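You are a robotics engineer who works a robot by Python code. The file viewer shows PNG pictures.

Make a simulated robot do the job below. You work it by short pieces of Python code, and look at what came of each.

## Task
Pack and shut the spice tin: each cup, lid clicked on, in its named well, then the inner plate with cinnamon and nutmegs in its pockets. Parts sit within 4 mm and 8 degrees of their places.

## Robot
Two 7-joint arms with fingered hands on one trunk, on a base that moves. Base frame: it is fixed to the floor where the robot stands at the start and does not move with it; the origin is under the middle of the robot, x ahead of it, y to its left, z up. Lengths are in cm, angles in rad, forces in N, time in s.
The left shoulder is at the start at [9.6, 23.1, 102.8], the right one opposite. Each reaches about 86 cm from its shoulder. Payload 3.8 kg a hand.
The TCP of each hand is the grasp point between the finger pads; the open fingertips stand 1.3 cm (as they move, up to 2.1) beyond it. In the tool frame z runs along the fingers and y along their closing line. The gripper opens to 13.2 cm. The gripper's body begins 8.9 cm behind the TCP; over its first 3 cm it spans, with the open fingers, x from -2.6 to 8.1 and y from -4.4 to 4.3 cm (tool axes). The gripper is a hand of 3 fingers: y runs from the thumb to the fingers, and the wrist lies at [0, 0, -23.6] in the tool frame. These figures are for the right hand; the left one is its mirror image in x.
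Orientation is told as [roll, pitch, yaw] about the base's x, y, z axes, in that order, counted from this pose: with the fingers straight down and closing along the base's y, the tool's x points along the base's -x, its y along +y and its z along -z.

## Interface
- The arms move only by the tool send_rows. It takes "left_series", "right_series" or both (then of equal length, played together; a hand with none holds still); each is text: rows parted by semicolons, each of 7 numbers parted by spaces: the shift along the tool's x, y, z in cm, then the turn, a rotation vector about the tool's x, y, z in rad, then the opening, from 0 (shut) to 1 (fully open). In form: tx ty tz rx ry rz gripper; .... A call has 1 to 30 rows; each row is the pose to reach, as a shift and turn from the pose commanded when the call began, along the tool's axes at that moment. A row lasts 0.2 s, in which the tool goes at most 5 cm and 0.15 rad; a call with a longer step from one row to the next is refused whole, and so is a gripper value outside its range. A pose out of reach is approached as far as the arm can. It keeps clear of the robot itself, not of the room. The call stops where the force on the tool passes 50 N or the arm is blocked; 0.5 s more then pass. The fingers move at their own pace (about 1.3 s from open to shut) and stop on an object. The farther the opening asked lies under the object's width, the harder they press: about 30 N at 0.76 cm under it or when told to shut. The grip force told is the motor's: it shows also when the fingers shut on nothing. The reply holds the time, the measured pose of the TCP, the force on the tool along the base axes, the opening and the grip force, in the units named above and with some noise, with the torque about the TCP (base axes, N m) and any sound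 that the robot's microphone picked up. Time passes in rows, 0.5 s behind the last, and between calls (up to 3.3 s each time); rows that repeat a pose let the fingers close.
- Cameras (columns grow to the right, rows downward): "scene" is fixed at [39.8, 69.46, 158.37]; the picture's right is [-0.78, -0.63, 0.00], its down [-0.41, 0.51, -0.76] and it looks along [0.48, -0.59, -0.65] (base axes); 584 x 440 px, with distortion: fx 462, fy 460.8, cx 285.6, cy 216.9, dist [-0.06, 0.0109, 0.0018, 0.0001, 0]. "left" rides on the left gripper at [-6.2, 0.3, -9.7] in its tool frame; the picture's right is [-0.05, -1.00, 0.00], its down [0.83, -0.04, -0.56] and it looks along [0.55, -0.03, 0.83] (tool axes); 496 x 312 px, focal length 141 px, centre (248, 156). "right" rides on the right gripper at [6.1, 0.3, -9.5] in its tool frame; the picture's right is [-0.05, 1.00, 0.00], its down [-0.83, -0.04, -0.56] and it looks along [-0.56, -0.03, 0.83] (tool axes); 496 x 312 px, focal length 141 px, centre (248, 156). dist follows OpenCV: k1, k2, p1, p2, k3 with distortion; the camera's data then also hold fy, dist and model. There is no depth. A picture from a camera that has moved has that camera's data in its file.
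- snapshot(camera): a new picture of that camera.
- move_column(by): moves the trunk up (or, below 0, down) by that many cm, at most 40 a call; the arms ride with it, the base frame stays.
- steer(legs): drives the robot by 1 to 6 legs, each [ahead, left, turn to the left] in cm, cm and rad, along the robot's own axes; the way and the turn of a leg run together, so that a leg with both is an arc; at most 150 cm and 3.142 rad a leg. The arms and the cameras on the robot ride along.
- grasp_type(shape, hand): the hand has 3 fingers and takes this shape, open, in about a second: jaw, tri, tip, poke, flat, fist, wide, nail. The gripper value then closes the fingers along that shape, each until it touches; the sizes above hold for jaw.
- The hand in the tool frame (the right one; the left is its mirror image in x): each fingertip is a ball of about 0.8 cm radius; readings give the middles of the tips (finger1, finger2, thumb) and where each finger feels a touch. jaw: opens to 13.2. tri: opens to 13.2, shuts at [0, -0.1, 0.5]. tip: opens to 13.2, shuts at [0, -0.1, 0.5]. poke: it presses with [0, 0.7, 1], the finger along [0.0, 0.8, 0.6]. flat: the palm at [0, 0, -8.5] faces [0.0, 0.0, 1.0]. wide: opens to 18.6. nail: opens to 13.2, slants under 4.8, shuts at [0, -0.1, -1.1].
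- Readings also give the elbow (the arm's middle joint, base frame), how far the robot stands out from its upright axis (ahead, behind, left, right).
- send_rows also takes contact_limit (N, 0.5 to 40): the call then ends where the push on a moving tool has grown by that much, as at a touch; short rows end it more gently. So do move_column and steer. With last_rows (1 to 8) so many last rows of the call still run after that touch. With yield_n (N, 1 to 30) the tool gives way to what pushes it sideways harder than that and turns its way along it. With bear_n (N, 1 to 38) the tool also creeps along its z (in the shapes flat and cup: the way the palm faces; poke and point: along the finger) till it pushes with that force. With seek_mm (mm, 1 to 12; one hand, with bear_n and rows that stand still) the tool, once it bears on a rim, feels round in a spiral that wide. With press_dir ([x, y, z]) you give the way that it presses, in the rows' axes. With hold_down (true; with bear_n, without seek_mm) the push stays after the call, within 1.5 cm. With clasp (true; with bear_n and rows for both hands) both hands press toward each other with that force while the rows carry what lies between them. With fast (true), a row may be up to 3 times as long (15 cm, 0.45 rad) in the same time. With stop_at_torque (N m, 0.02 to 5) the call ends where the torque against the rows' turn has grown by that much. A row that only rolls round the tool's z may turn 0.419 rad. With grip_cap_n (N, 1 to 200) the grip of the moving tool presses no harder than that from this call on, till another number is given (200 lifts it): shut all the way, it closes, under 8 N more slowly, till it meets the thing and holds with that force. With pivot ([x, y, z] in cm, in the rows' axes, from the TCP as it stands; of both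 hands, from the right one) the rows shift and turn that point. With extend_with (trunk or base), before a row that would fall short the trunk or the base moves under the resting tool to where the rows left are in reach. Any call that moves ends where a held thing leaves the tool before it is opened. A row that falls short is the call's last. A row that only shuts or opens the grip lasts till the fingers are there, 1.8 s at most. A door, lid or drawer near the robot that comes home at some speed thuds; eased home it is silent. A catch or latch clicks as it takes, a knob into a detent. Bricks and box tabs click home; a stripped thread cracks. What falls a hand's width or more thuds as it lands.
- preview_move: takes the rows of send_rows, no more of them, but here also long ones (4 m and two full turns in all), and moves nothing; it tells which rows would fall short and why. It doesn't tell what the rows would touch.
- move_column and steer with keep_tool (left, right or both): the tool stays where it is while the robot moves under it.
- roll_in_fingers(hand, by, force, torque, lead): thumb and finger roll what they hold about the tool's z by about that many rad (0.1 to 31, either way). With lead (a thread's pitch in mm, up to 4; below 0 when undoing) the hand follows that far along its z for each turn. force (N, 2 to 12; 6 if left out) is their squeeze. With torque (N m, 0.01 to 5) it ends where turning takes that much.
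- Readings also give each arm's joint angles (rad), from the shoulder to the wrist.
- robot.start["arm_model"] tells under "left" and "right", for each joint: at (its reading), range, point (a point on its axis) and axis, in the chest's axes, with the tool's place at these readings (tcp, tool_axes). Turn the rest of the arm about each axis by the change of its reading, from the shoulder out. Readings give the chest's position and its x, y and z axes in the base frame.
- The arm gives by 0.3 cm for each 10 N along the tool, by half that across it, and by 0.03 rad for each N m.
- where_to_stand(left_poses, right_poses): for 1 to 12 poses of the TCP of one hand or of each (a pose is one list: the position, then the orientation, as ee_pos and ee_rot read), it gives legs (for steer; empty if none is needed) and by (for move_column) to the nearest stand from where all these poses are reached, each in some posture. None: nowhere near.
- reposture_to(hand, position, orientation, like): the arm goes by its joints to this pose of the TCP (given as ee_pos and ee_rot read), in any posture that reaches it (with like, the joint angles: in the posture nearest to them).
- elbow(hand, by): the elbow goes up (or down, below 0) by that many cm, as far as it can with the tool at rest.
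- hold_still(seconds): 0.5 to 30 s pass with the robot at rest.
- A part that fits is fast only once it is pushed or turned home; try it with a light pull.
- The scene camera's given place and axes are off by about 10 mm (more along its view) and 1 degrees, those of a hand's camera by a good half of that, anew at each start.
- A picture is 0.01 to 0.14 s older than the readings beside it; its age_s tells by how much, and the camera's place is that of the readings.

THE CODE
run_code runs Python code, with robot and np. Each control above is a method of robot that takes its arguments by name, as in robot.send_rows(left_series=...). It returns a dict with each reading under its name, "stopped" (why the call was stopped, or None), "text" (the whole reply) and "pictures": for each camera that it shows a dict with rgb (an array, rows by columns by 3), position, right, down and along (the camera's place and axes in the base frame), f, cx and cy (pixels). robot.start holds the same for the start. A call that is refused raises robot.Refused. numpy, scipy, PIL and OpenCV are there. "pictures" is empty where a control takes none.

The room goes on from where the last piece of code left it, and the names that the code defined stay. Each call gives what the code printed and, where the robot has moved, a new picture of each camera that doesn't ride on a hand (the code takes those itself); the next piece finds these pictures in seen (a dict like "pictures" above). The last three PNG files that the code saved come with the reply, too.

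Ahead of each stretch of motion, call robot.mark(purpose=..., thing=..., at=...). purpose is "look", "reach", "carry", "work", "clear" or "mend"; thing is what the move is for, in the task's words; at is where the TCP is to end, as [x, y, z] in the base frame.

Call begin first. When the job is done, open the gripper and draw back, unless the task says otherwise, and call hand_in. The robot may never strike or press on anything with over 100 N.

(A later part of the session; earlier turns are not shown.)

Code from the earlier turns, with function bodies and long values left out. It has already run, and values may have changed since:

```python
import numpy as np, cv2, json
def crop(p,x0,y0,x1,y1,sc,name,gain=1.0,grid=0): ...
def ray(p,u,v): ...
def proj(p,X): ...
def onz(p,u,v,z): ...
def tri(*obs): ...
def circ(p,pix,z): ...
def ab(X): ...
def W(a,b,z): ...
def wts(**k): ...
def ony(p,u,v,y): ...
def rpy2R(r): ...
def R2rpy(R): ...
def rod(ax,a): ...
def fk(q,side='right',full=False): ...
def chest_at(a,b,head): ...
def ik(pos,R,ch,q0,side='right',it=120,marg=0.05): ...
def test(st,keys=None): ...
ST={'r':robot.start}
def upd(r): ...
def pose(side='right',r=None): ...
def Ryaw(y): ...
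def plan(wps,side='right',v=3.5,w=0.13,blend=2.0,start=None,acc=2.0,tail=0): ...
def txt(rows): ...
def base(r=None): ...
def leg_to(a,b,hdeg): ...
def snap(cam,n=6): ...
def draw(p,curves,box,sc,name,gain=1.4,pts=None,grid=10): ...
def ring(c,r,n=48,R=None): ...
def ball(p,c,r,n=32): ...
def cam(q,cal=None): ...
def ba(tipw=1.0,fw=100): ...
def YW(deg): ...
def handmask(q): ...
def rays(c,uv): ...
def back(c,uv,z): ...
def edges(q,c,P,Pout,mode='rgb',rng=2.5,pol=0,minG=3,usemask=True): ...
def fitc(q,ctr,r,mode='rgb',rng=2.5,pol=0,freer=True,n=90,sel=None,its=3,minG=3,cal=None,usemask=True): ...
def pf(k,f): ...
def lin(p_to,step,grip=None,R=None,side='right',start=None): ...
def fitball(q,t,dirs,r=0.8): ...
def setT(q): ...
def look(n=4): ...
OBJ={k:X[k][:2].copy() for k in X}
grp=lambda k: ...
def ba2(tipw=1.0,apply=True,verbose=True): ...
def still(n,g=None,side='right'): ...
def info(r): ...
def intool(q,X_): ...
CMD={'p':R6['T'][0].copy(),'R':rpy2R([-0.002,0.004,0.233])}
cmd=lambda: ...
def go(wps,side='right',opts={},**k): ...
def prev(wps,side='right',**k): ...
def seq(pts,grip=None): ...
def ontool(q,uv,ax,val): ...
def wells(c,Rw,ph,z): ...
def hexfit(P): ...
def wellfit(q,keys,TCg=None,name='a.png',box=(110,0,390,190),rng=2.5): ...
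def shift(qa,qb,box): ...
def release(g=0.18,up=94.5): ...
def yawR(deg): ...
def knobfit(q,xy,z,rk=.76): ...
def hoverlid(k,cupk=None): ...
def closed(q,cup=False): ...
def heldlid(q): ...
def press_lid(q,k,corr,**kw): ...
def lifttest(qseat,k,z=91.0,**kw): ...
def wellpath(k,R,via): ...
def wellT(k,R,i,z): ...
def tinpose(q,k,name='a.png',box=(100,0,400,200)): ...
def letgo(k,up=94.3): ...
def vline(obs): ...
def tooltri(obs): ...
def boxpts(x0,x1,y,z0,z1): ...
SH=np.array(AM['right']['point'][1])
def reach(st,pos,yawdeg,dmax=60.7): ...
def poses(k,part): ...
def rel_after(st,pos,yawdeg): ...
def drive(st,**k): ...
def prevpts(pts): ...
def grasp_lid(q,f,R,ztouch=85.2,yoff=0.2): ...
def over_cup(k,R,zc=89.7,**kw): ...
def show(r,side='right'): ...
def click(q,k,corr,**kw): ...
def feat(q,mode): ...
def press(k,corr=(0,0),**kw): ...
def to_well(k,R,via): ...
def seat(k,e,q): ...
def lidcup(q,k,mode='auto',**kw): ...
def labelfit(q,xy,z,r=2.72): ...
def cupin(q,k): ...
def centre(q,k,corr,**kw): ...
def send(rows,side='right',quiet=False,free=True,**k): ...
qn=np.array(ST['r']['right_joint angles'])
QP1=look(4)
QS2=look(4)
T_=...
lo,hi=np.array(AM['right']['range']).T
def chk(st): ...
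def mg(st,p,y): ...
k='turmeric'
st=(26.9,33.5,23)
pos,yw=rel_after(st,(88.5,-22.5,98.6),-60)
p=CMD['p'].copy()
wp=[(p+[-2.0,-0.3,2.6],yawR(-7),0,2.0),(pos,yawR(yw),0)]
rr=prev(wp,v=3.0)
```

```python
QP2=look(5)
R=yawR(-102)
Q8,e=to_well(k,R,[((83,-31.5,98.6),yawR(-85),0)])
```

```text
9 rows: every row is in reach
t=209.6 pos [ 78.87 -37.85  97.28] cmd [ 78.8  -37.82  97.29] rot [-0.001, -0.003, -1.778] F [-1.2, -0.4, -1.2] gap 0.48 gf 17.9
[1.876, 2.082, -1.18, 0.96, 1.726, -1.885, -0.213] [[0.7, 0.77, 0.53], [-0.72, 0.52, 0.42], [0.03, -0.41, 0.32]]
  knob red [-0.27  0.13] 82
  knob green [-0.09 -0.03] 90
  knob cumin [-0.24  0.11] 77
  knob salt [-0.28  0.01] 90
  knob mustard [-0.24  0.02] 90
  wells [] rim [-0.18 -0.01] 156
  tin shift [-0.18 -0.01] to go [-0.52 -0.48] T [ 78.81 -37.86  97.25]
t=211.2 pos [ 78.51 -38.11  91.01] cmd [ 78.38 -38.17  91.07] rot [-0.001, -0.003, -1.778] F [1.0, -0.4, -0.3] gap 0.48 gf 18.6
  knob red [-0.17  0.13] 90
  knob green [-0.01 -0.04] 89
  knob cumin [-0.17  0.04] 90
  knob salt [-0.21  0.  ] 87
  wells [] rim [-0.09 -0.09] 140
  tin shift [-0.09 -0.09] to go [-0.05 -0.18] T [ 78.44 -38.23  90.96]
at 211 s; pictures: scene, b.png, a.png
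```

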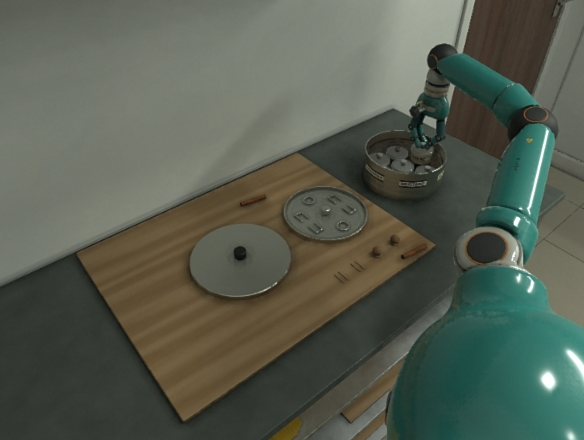

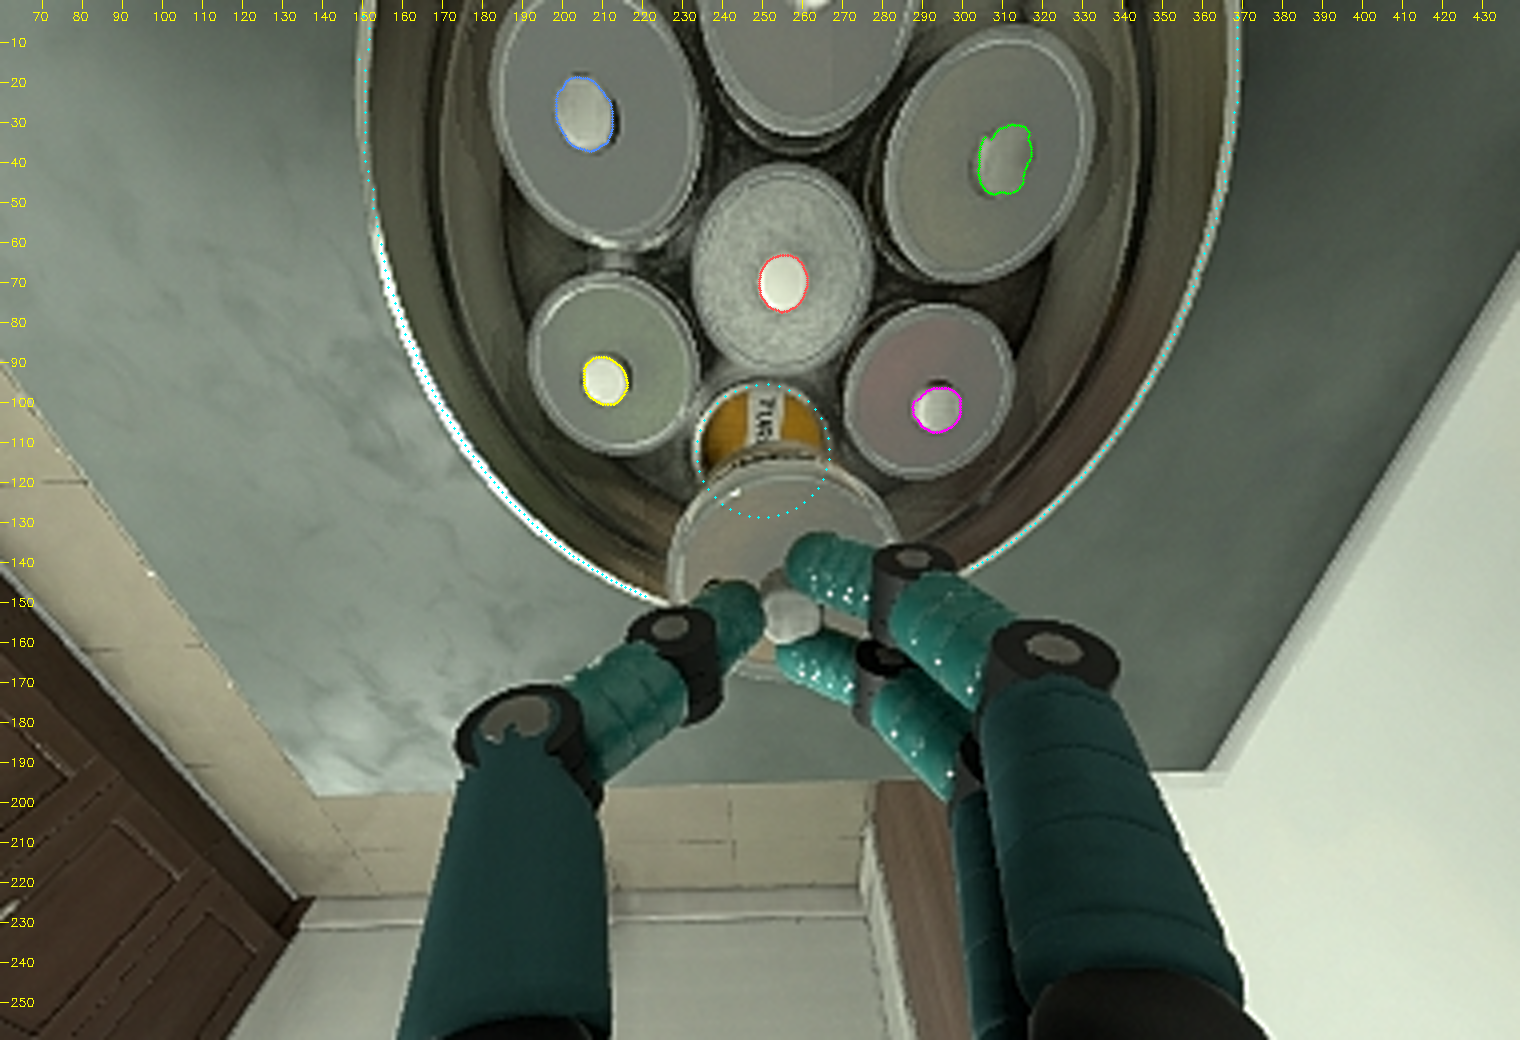

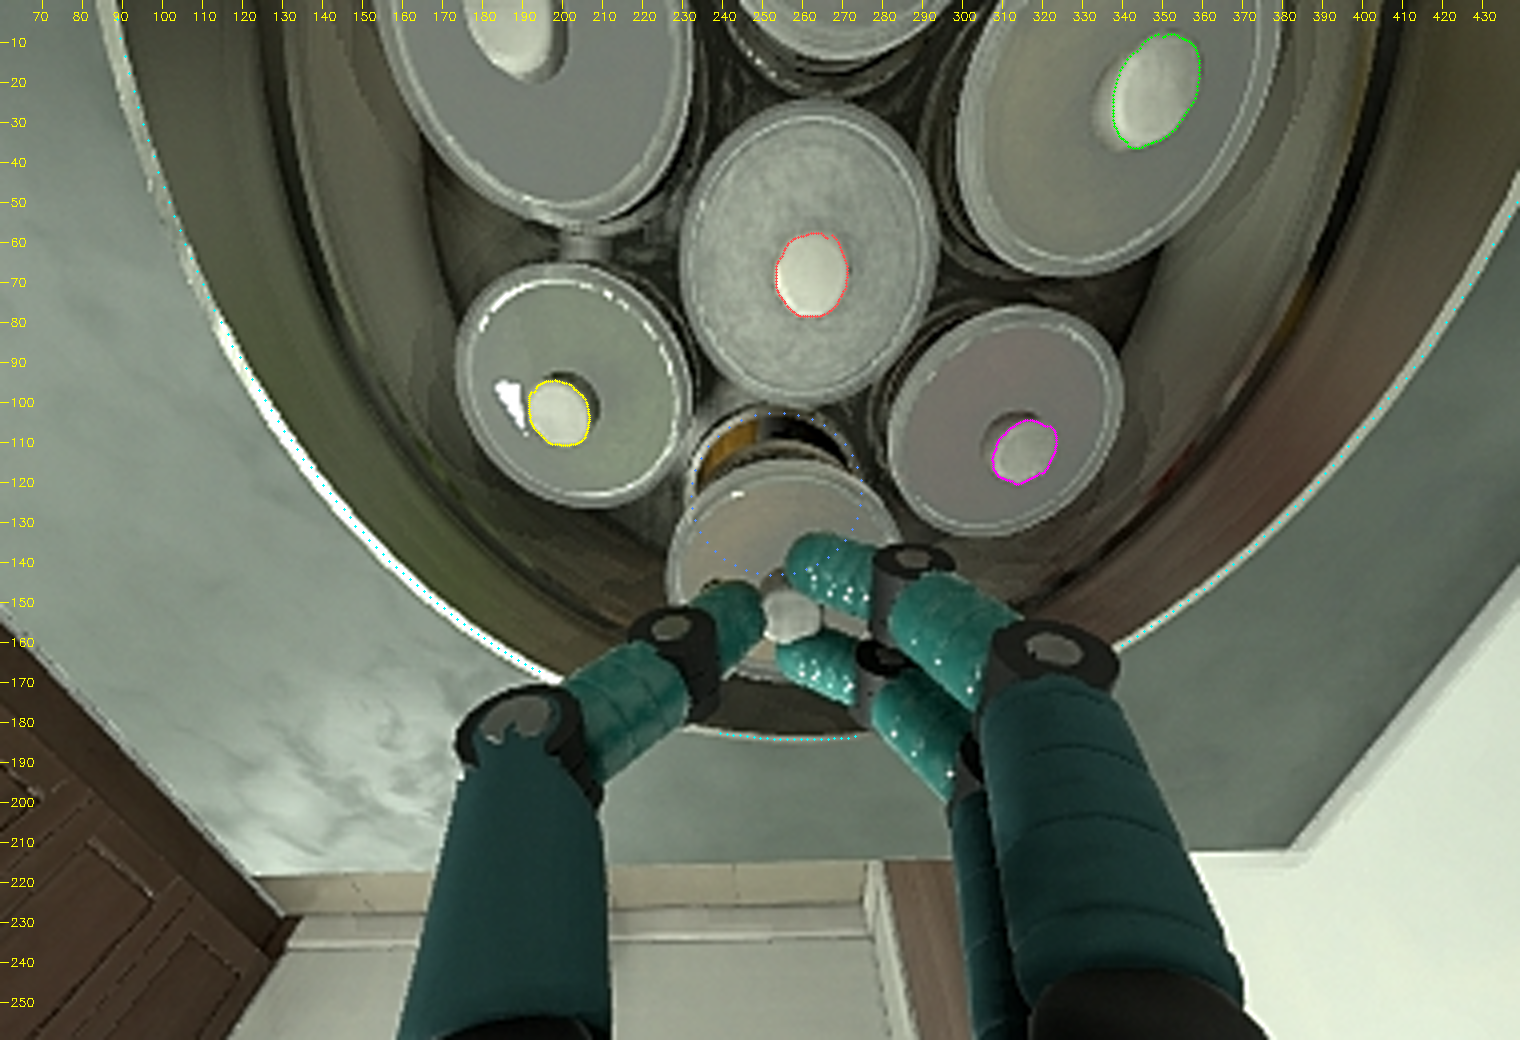

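```python
ok=seat(k,np.array([-0.06,-0.12]),Q8); print(ok, ST['r']['right_ft_force'])
if ok: Q9=letgo(k); QT3=look(8)
```

```text
t=215.0 pos [ 78.42 -38.47  87.82] cmd [ 78.32 -38.29  87.82] rot [0.001, -0.003, -1.778] F [0.2, 0.5, 0.4] gap 0.49 gf 18.3
   | stopped in row 16 (right hand): the force on the tool changed by as much as was asked; the commanded pose now lies on the row's line, as far along as the tool got
  knob red [-0.05  0.1 ] 50
  knob green [-0.04 -0.06] 70
  knob salt [-0.17 -0.03] 71
  wells [] rim [-0.16 -0.25] 114
  tin shift [-0.16 -0.25] to go [-0.09 -0.05] T [ 78.4  -38.52  87.81]
seat z 87.81170288898136
True [0.2, 0.5, 0.4]
t=218.2 pos [ 78.27 -38.51  94.16] cmd [ 78.3  -38.37  94.25] rot [-0.001, -0.003, -1.778] F [-0.7, 0.4, -0.4] gap 2.52 gf 0.0
  knob red [-0.2   0.03] 90
  knob green [-0.08 -0.1 ] 90
  knob cumin [-0.19 -0.04] 87
  knob salt [-0.25 -0.07] 90
  knob turmeric [-0.09 -0.09] 90
at 218 s; pictures: scene, a.png, b.png
```

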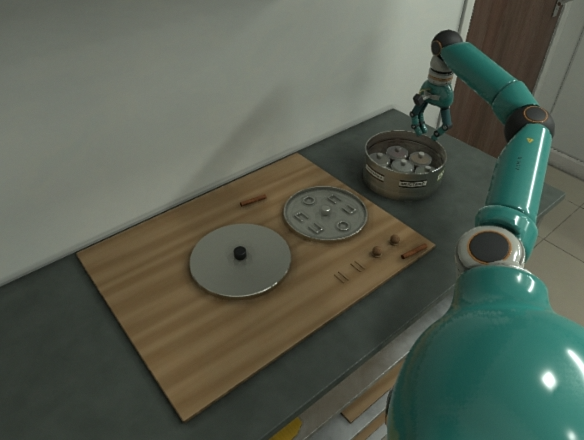

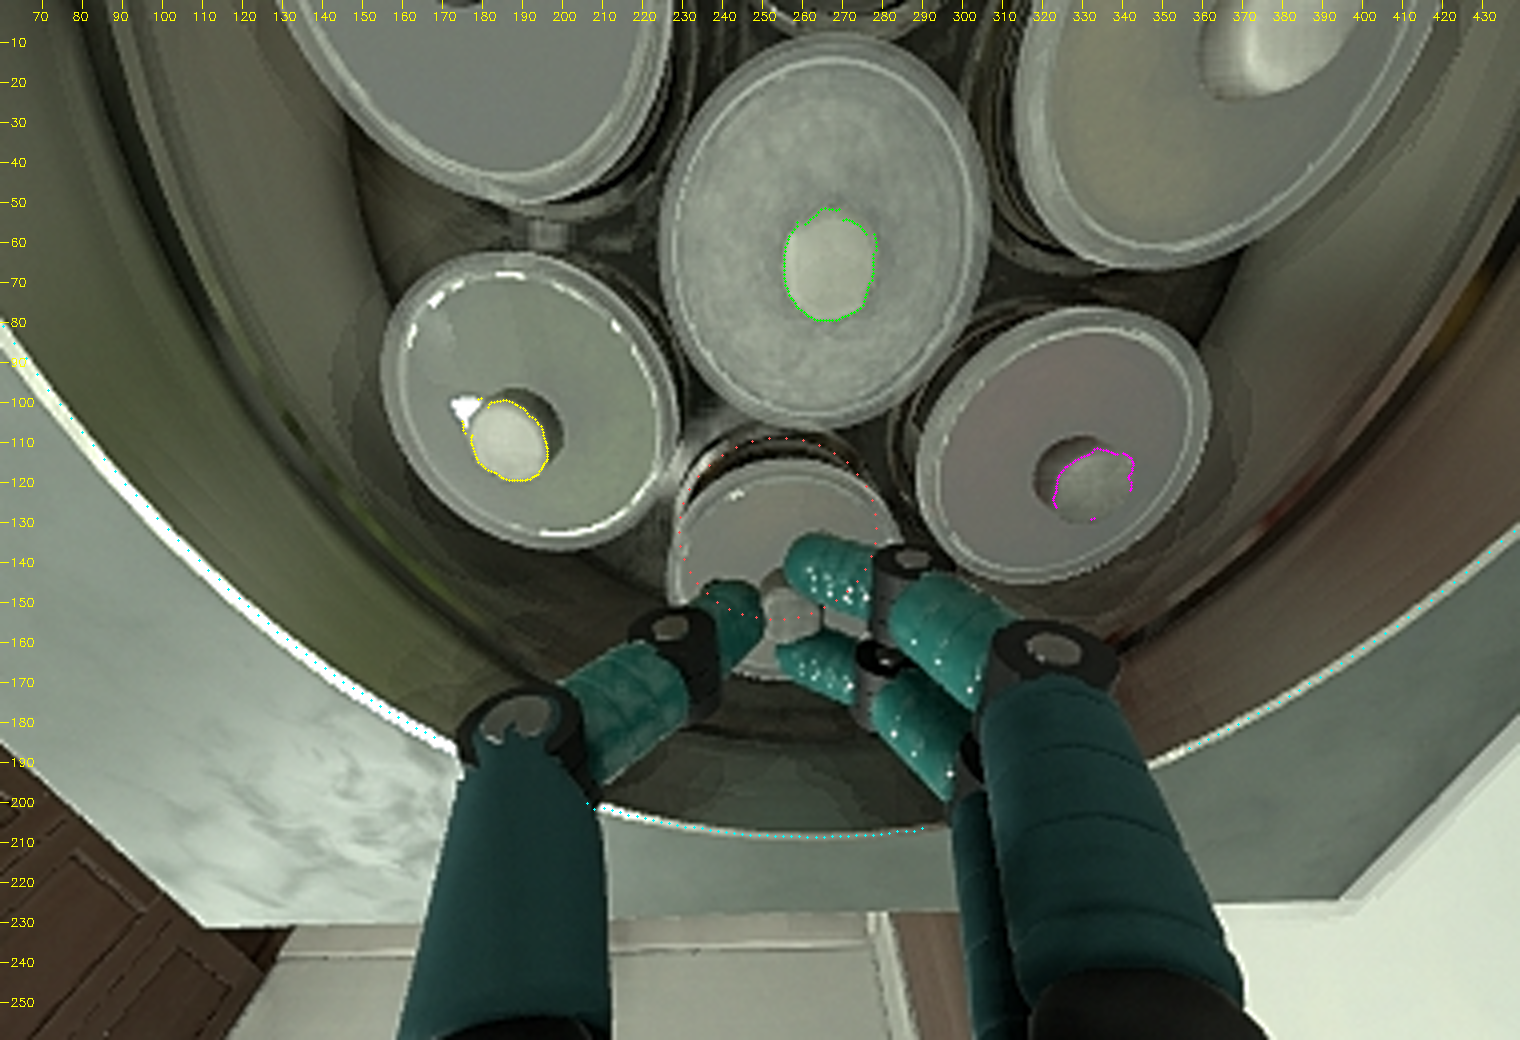

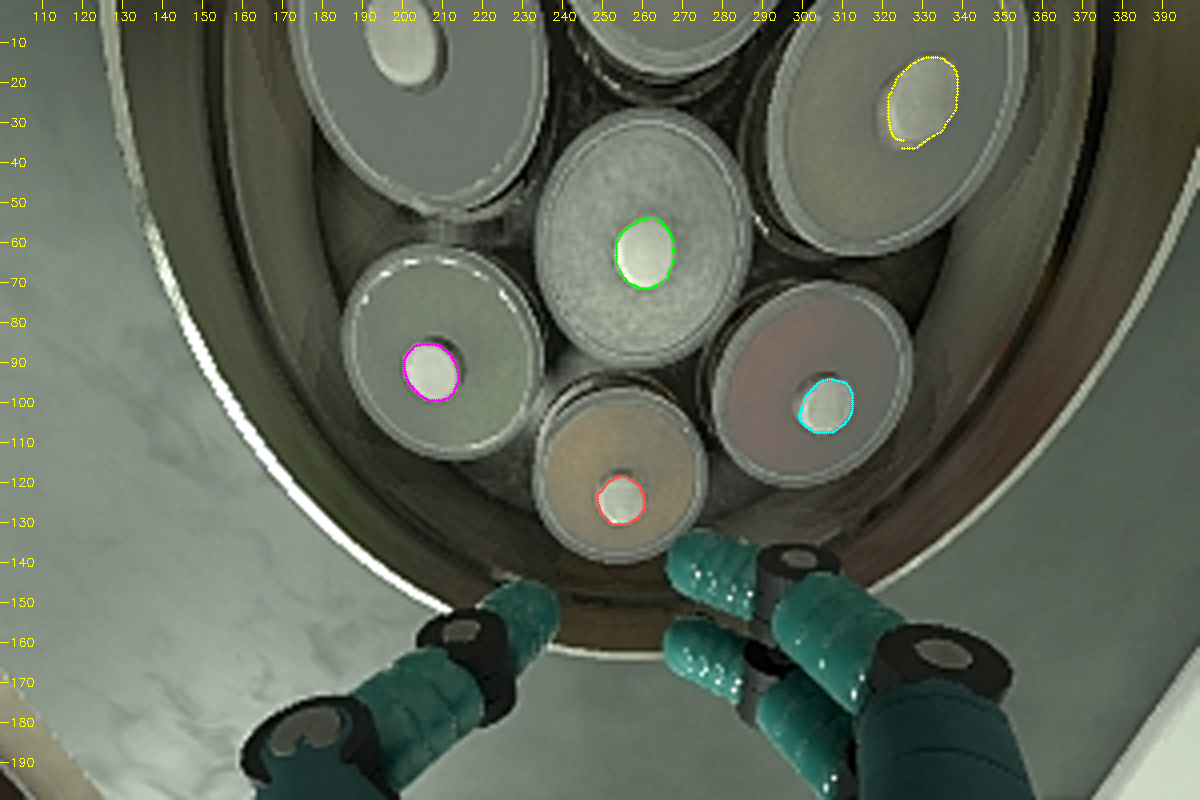

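```python
crop(QP2,150,0,450,200,5,'a.png',1.3)
crop(QP1,80,0,280,130,7,'b.png',1.0)
```

```text
at 218 s; pictures: a.png, b.png
```

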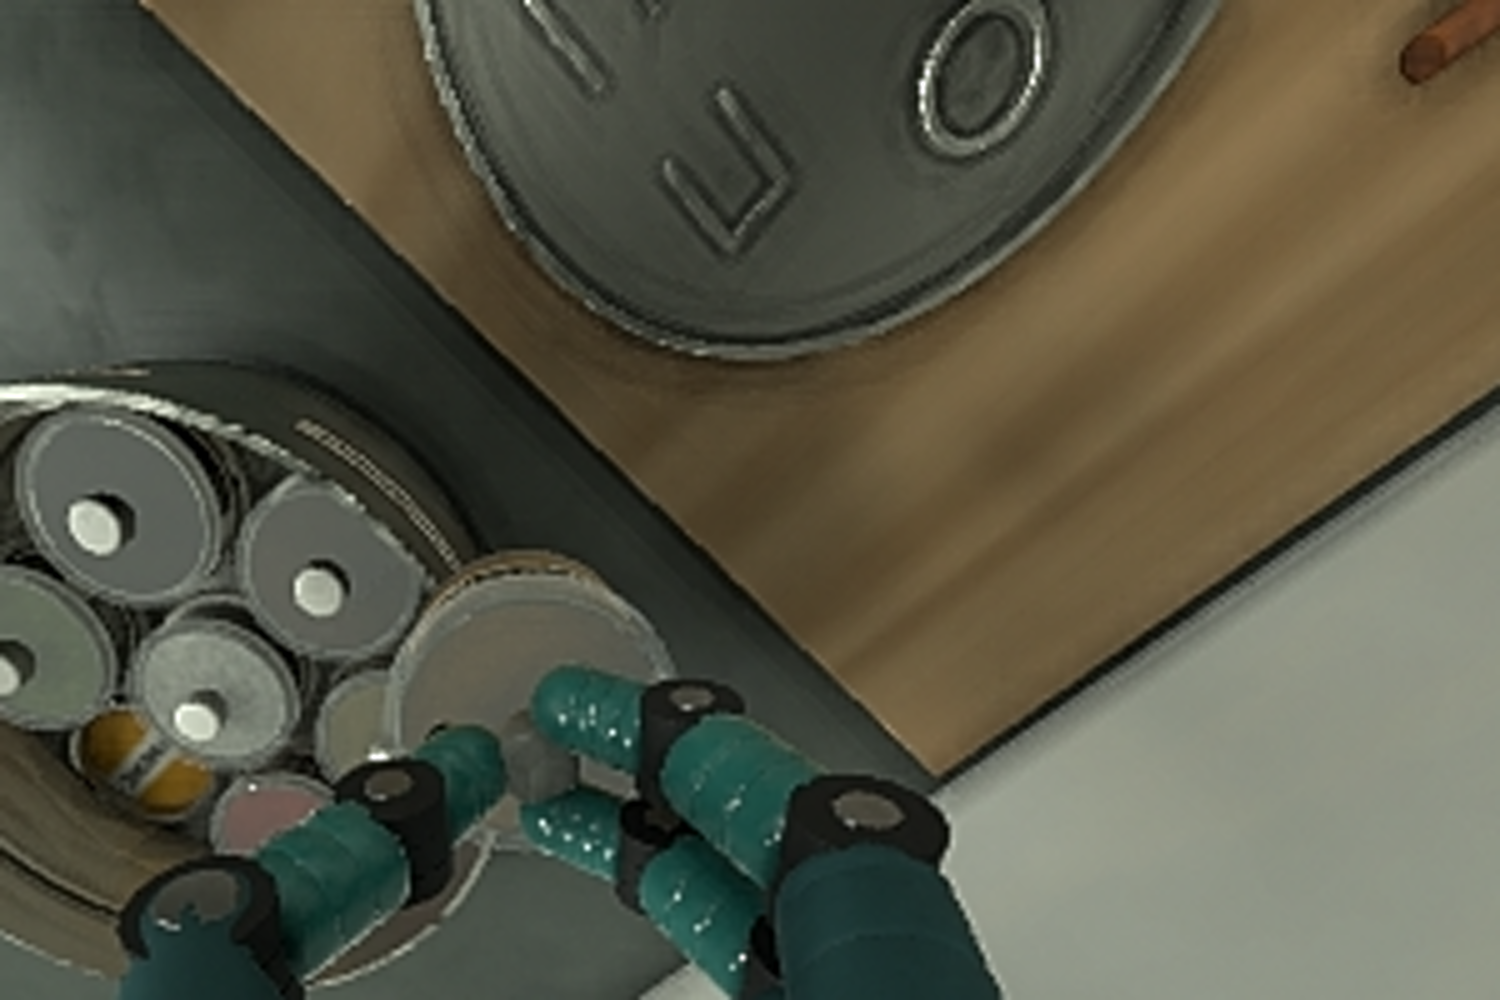

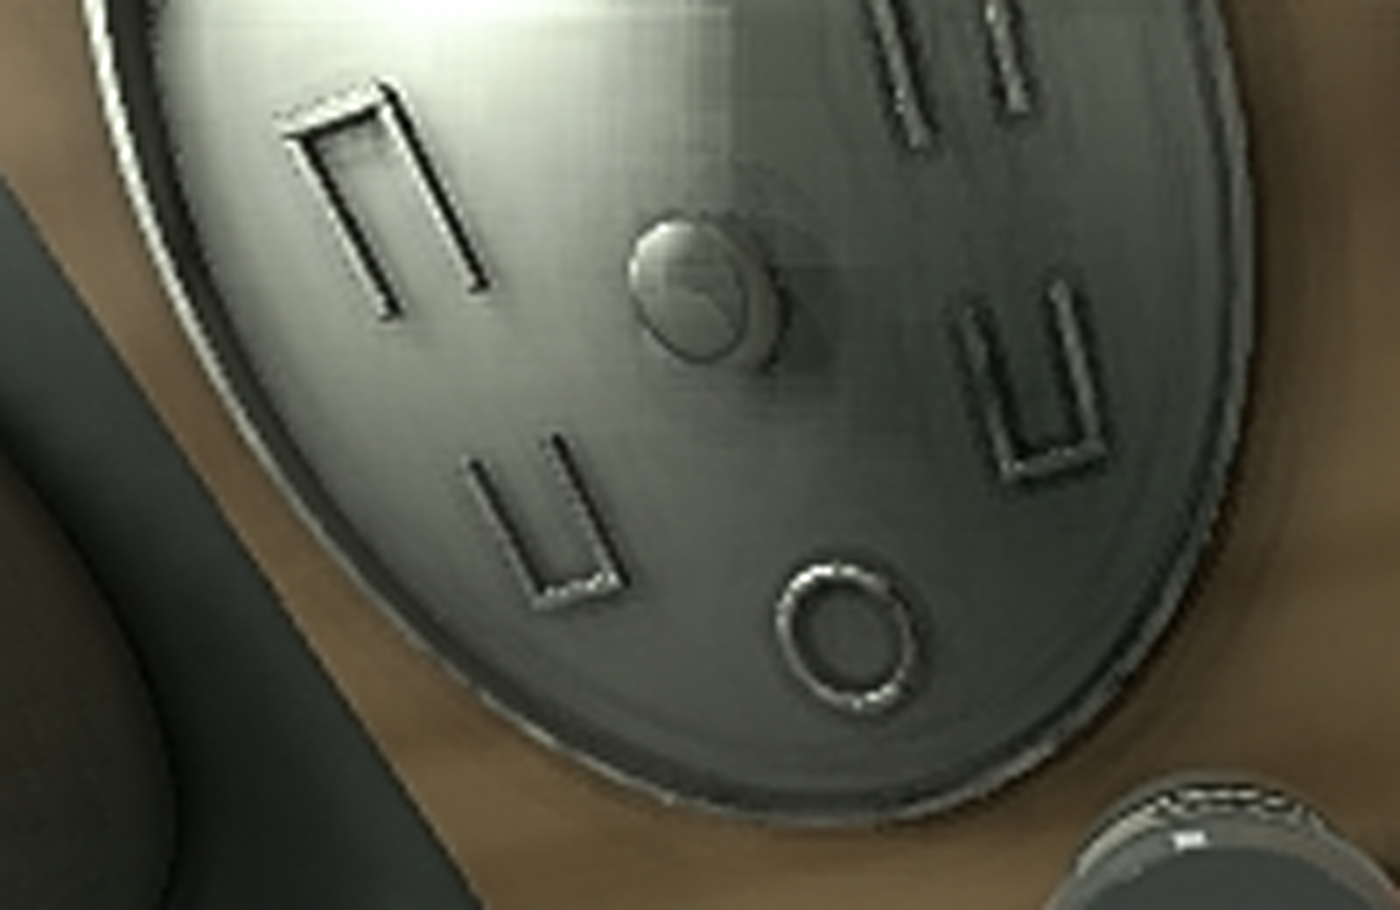

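```python
def ortho(q,ctr,z,half=12,ppc=40,ang=0,gain=1.3,name=None,grid=True,marks=()):
    """top view: picture x along direction ang (deg), picture up 90 deg to its left"""
    hx,hy=(half,half) if np.isscalar(half) else half
    c=cam(q); ex=np.array([np.cos(np.radians(ang)),np.sin(np.radians(ang))]); ey=np.array([-ex[1],ex[0]])
    u=np.arange(-hx,hx,1/ppc); v=np.arange(hy,-hy,-1/ppc); U,V=np.meshgrid(u,v)
    P=np.c_[ctr[0]+U.ravel()*ex[0]+V.ravel()*ey[0],ctr[1]+U.ravel()*ex[1]+V.ravel()*ey[1],np.full(U.size,z)]
    uv=proj(c,P).astype(np.float32); uv[(P-c['position'])@c['along']<0.5]=-10
    im=cv2.remap(q['rgb'].astype(np.float32),uv[:,0].reshape(U.shape),uv[:,1].reshape(U.shape),cv2.INTER_CUBIC)
    out=np.clip(im*gain,0,255).astype(np.uint8)[...,::-1].copy()
    if grid:
        for a in range(-int(hx),int(hx)+1):
            for b in range(-int(hy),int(hy)+1):
                cv2.circle(out,(int(round((a+hx)*ppc)),int(round((hy-b)*ppc))),2 if (a%5==0 and b%5==0) else 1,(0,255,255) if (a%5==0 and b%5==0) else (255,255,0),-1)
    for M in marks:
        M=np.atleast_2d(M)[:,:2]-np.array(ctr[:2]); pts=np.c_[(M@ex+hx)*ppc,(hy-M@ey)*ppc]
        for p in pts: cv2.circle(out,(int(round(p[0])),int(round(p[1]))),1,(255,0,255),-1)
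    if name: cv2.imwrite(name,out)
    return out
for q in (QP1,QS2,QP2):
    for z in (83.5,83.8,84.1):
        f=fitc(q,np.r_[OBJ['pknob'],z],10.2,'wood',3,n=240,pol=1,freer=True,usemask=False,sel=lambda P,uv:(uv[:,1]<125)&(uv[:,1]>2))
        if f: pf('plate',f)
ortho(QP1,OBJ['pknob'],83.3,12,45,0,1.3,'a.png'); ortho(QP2,OBJ['pknob'],83.3,12,45,0,1.6,'b.png');
```

```text
plate     c=[87.46 -5.23 83.50] r=10.499 rms=0.14 n=148
plate     c=[87.53 -5.14 83.80] r=10.371 rms=0.14 n=148
plate     c=[87.59 -5.05 84.10] r=10.243 rms=0.14 n=148
plate     c=[87.42 -5.57 83.50] r=10.499 rms=0.22 n=101
plate     c=[87.56 -5.26 83.80] r=10.353 rms=0.22 n=101
plate     c=[87.69 -4.96 84.10] r=10.209 rms=0.22 n=101
plate     c=[87.47 -4.80 83.50] r=10.508 rms=0.19 n=98
plate     c=[87.43 -4.93 83.80] r=10.385 rms=0.19 n=98
plate     c=[87.39 -5.07 84.10] r=10.262 rms=0.19 n=98
at 218 s; pictures: a.png, b.png
```

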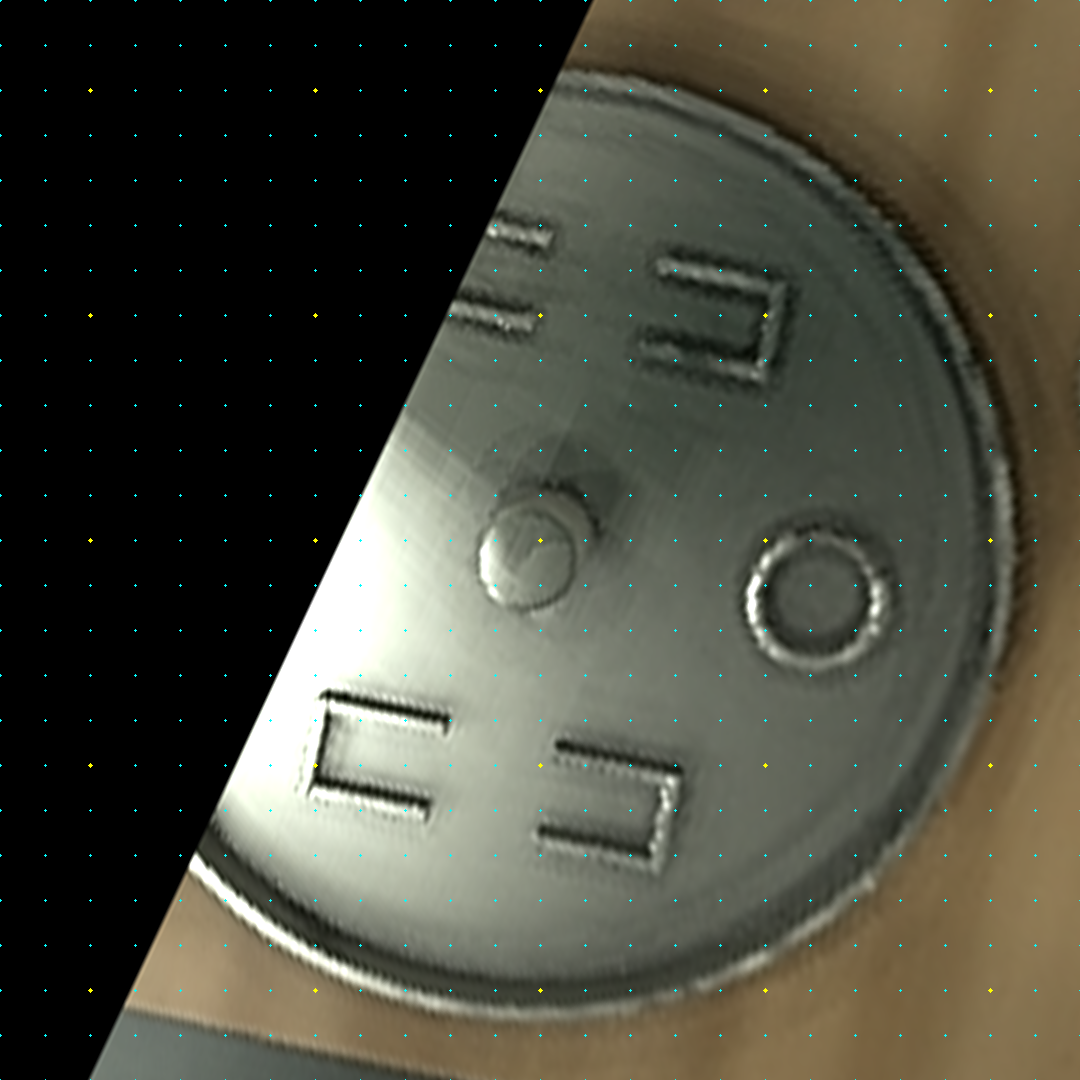

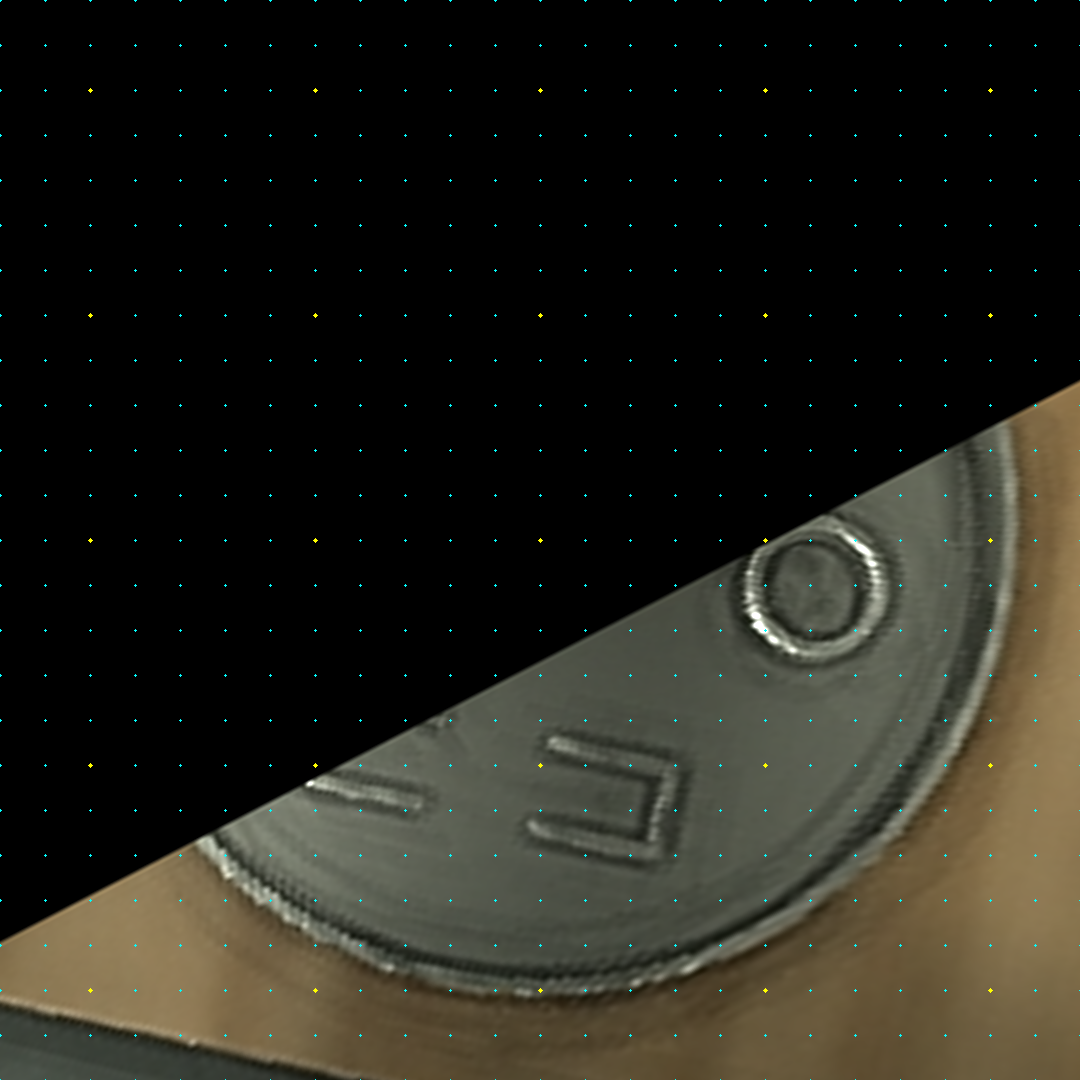

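```python
OBJ['pknob']=np.array([87.55,-5.08])
R=yawR(-25); hv=np.r_[OBJ['pknob'],87.2]-R@[0,.22,0]
robot.mark(purpose='reach',thing='inner plate, by its knob',at=[hv[0],hv[1],84.7])
wp=[((83.5,-21,94.6),yawR(-58),0.22),(hv+[-0.3,-1.0,3.0],yawR(-27),0.25),(hv,R,0.25,1.5)]
rr=prev(wp,v=3.0)
if 'every row is in reach' in rr['text']:
    r=go(wp,v=3.0); print(r['right_joint angles'])
    Q1=look(8); crop(Q1,100,0,400,260,4,'a.png',1.3); ortho(Q1,OBJ['pknob'],83.3,12,45,-12.7,1.3,'b.png')
```

```text
16 rows: every row is in reach
t=221.8 pos [87.37 -5.27 86.99] cmd [87.4  -5.27 87.07] rot [0.001, 0.002, -0.438] F [0.5, 0.7, -0.3] gap 3.22 gf 0.0
[1.929, 1.82, -1.258, 1.817, 1.827, -1.59, -0.471]
at 222 s; pictures: scene, a.png, b.png
```

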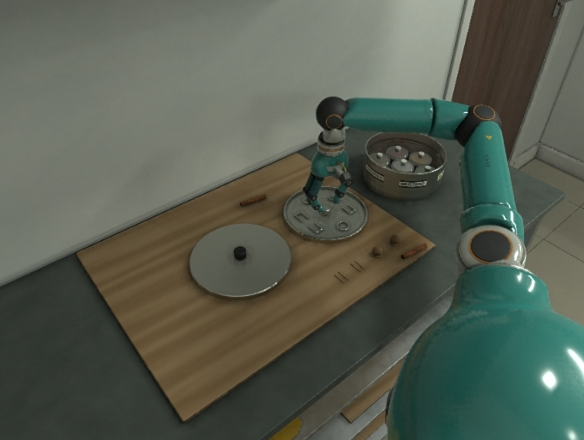

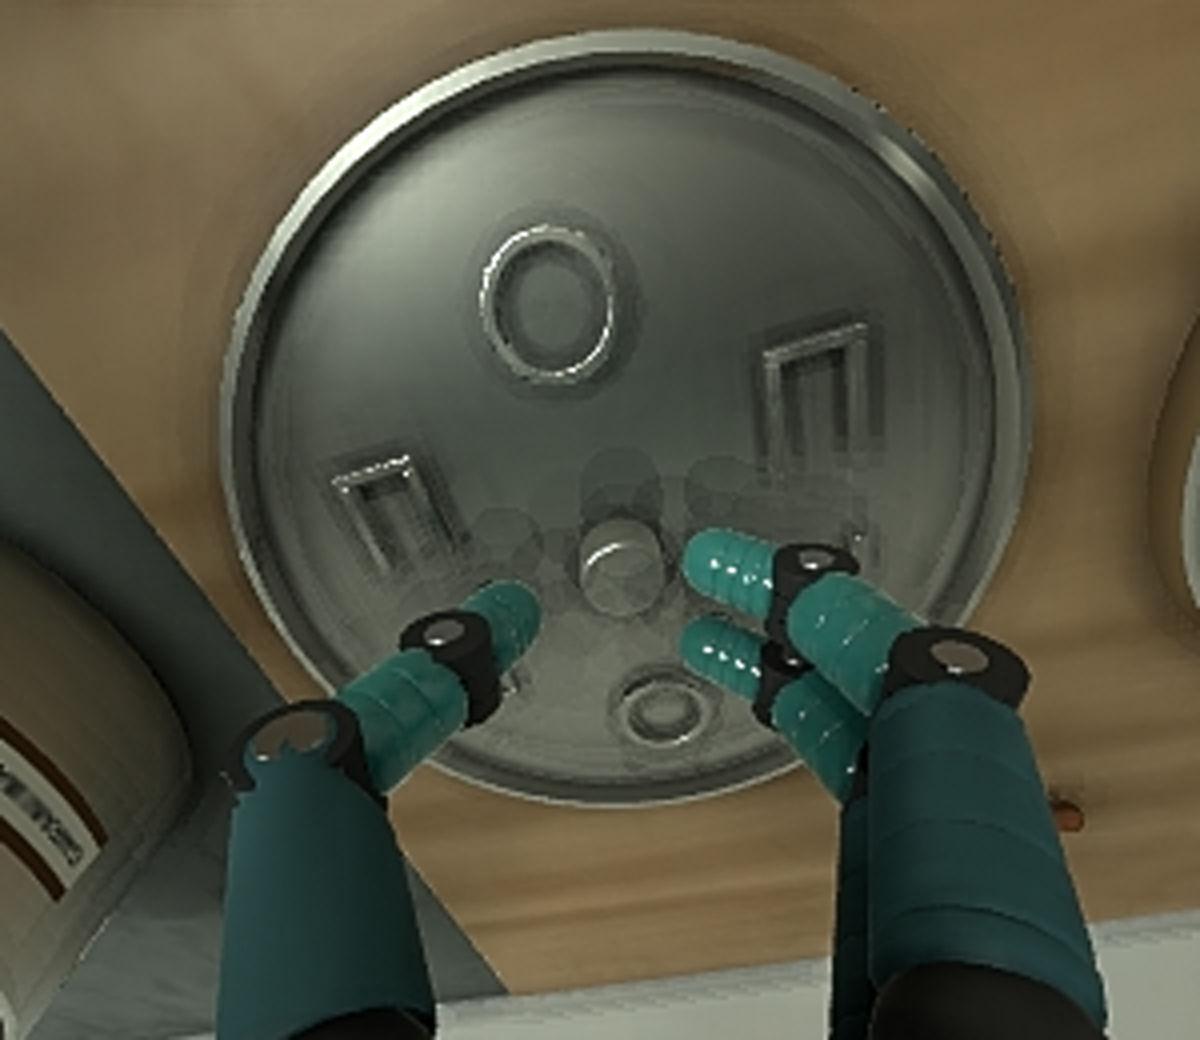

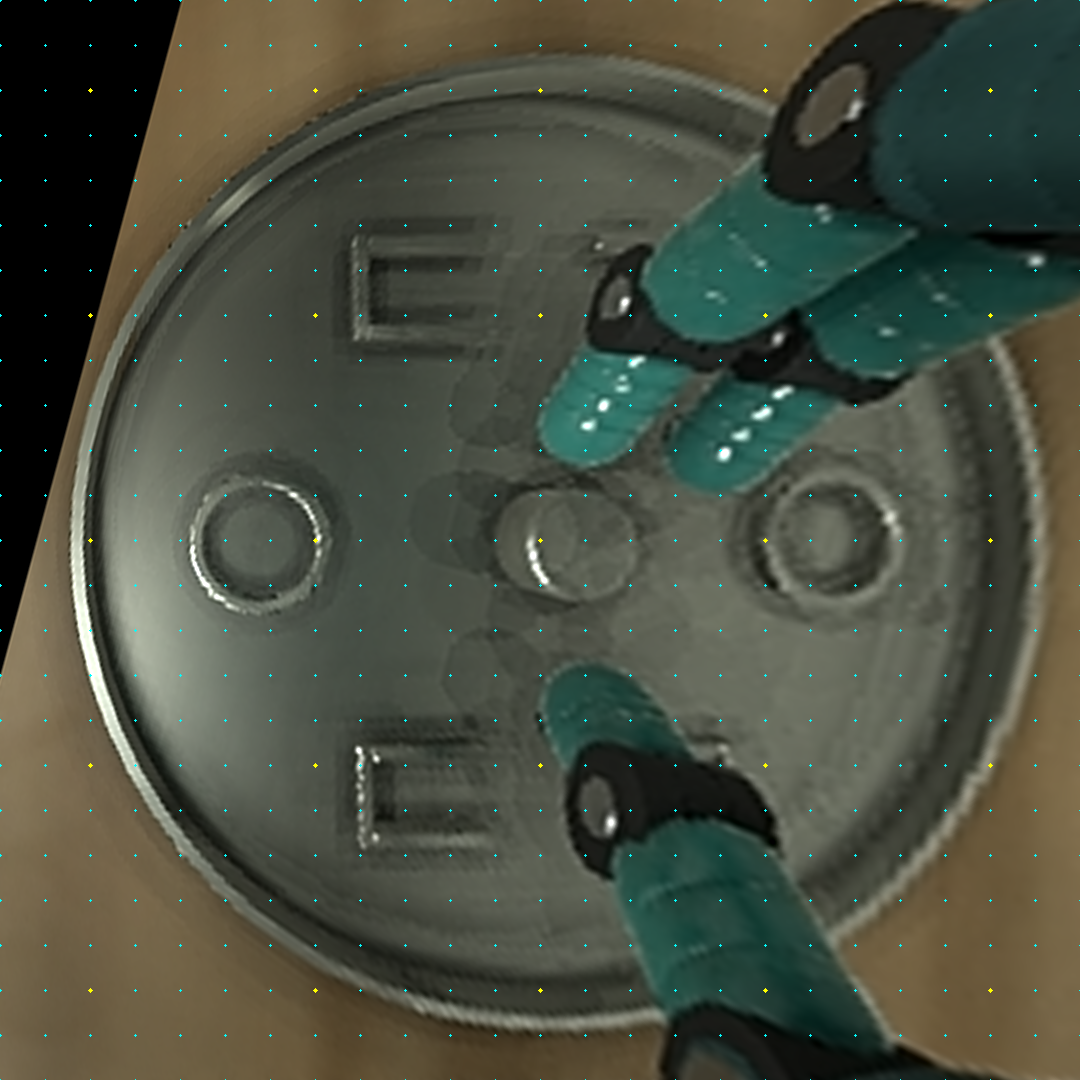

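```python
def teal(q,dil=3):
    im=q['rgb']; m=((im[...,1]-im[...,0]>18)&(im[...,2]-im[...,0]>12))|(im.max(2)<28)
    return cv2.dilate(m.astype(np.uint8),np.ones((2*dil+1,2*dil+1),np.uint8))>0
cur=[]
for z in (83.7,83.9,84.1):
    f=fitc(Q1,np.r_[OBJ['pknob'],z],10.27,'wood',3,n=300,pol=1,freer=True); pf('plate',f); print(intool(Q1,f['c']))
cur.append(f['e'])
for z in (84.6,84.8,85.0):
    fk=fitc(Q1,np.r_[OBJ['pknob'],z],1.0,'ridge',2.5,freer=True,minG=1); 
    if fk: pf('knob',fk)
draw(cam(Q1),[ring(np.r_[OBJ['pknob'],84.85],1.0,40),ring(np.r_[OBJ['pknob'],83.1],1.0,40)],(230,115,285,165),20,'a.png',1.8)
```

```text
plate     c=[87.74 -5.13 83.70] r=10.558 rms=0.27 n=238
[-0.3   0.26  3.32]
plate     c=[87.64 -5.09 83.90] r=10.408 rms=0.27 n=238
[-0.19  0.25  3.12]
plate     c=[87.54 -5.05 84.10] r=10.258 rms=0.27 n=238
[-0.08  0.25  2.92]
knob      c=[87.72 -5.12 84.60] r=1.031 rms=0.37 n=82
knob      c=[87.62 -5.07 84.80] r=1.016 rms=0.37 n=82
knob      c=[87.51 -5.03 85.00] r=1.000 rms=0.37 n=82
at 222 s; pictures: a.png
```

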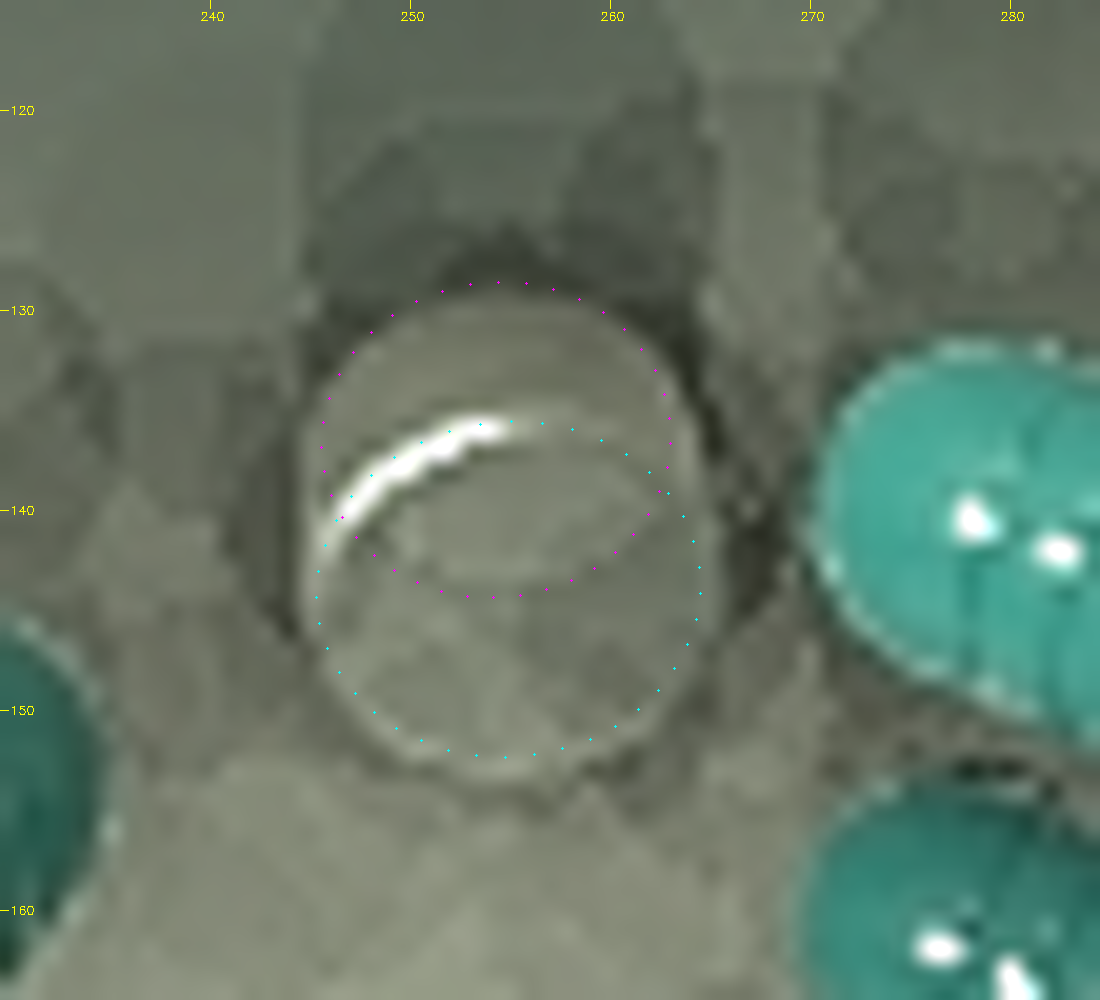

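```python
PLC=np.array([87.55,-5.06]); p,Rt=Q1['T']; d=PLC-(p+Rt@[0,0.24,2.3])[:2]; print(d)
t=np.r_[CMD['p'][:2]+d,CMD['p'][2]+(85.05-p[2])]
go([(t,R,None)],v=0.9,acc=1.5)
r=send(np.vstack([still(2),still(5,0.0)]),bear_n=2.5,grip_cap_n=25); info(r)
if r['right_grip_force']<15: r=send(still(1,0.0)); info(r)
Q2=look(8); f=fitc(Q2,np.r_[PLC,84.08],10.27,'wood',3,n=300,pol=1,freer=True); pf('plate',f); print(intool(Q2,f['c']),Q2['T'][0])
draw(cam(Q2),[f['e']],(100,0,420,260),4,'a.png',1.3)
```

```text
[ 0.08 -0.03]
t=222.8 pos [87.4  -5.4  85.18] cmd [87.46 -5.34 85.13] rot [0.001, 0.002, -0.438] F [0.1, 0.5, 0.1] gap 3.22 gf 0.1
t=225.8 pos [87.64 -5.39 84.84] cmd [87.46 -5.34 84.8 ] rot [0.003, 0.002, -0.438] F [0.1, 0.13, 1.29] gap 1.31 gf 24.9
{'mean force': [0.1, 0.13, 1.29], 'wrist_torque': [0.06, -0.02, 0.02], 'fingertips': [[1.15, 1.46, 0.51], [-1.19, 1.05, 0.43], [0.03, -1.48, 0.26]], 'touch': [[0.83, 1.05, 0.56], [-0.71, 0.65, 0.43], [0.08, -0.89, 0.38]]}
plate     c=[87.59 -5.25 84.08] r=10.302 rms=0.25 n=207
[0.04 0.13 0.75] [87.57 -5.39 84.83]
at 226 s; pictures: scene, a.png
```

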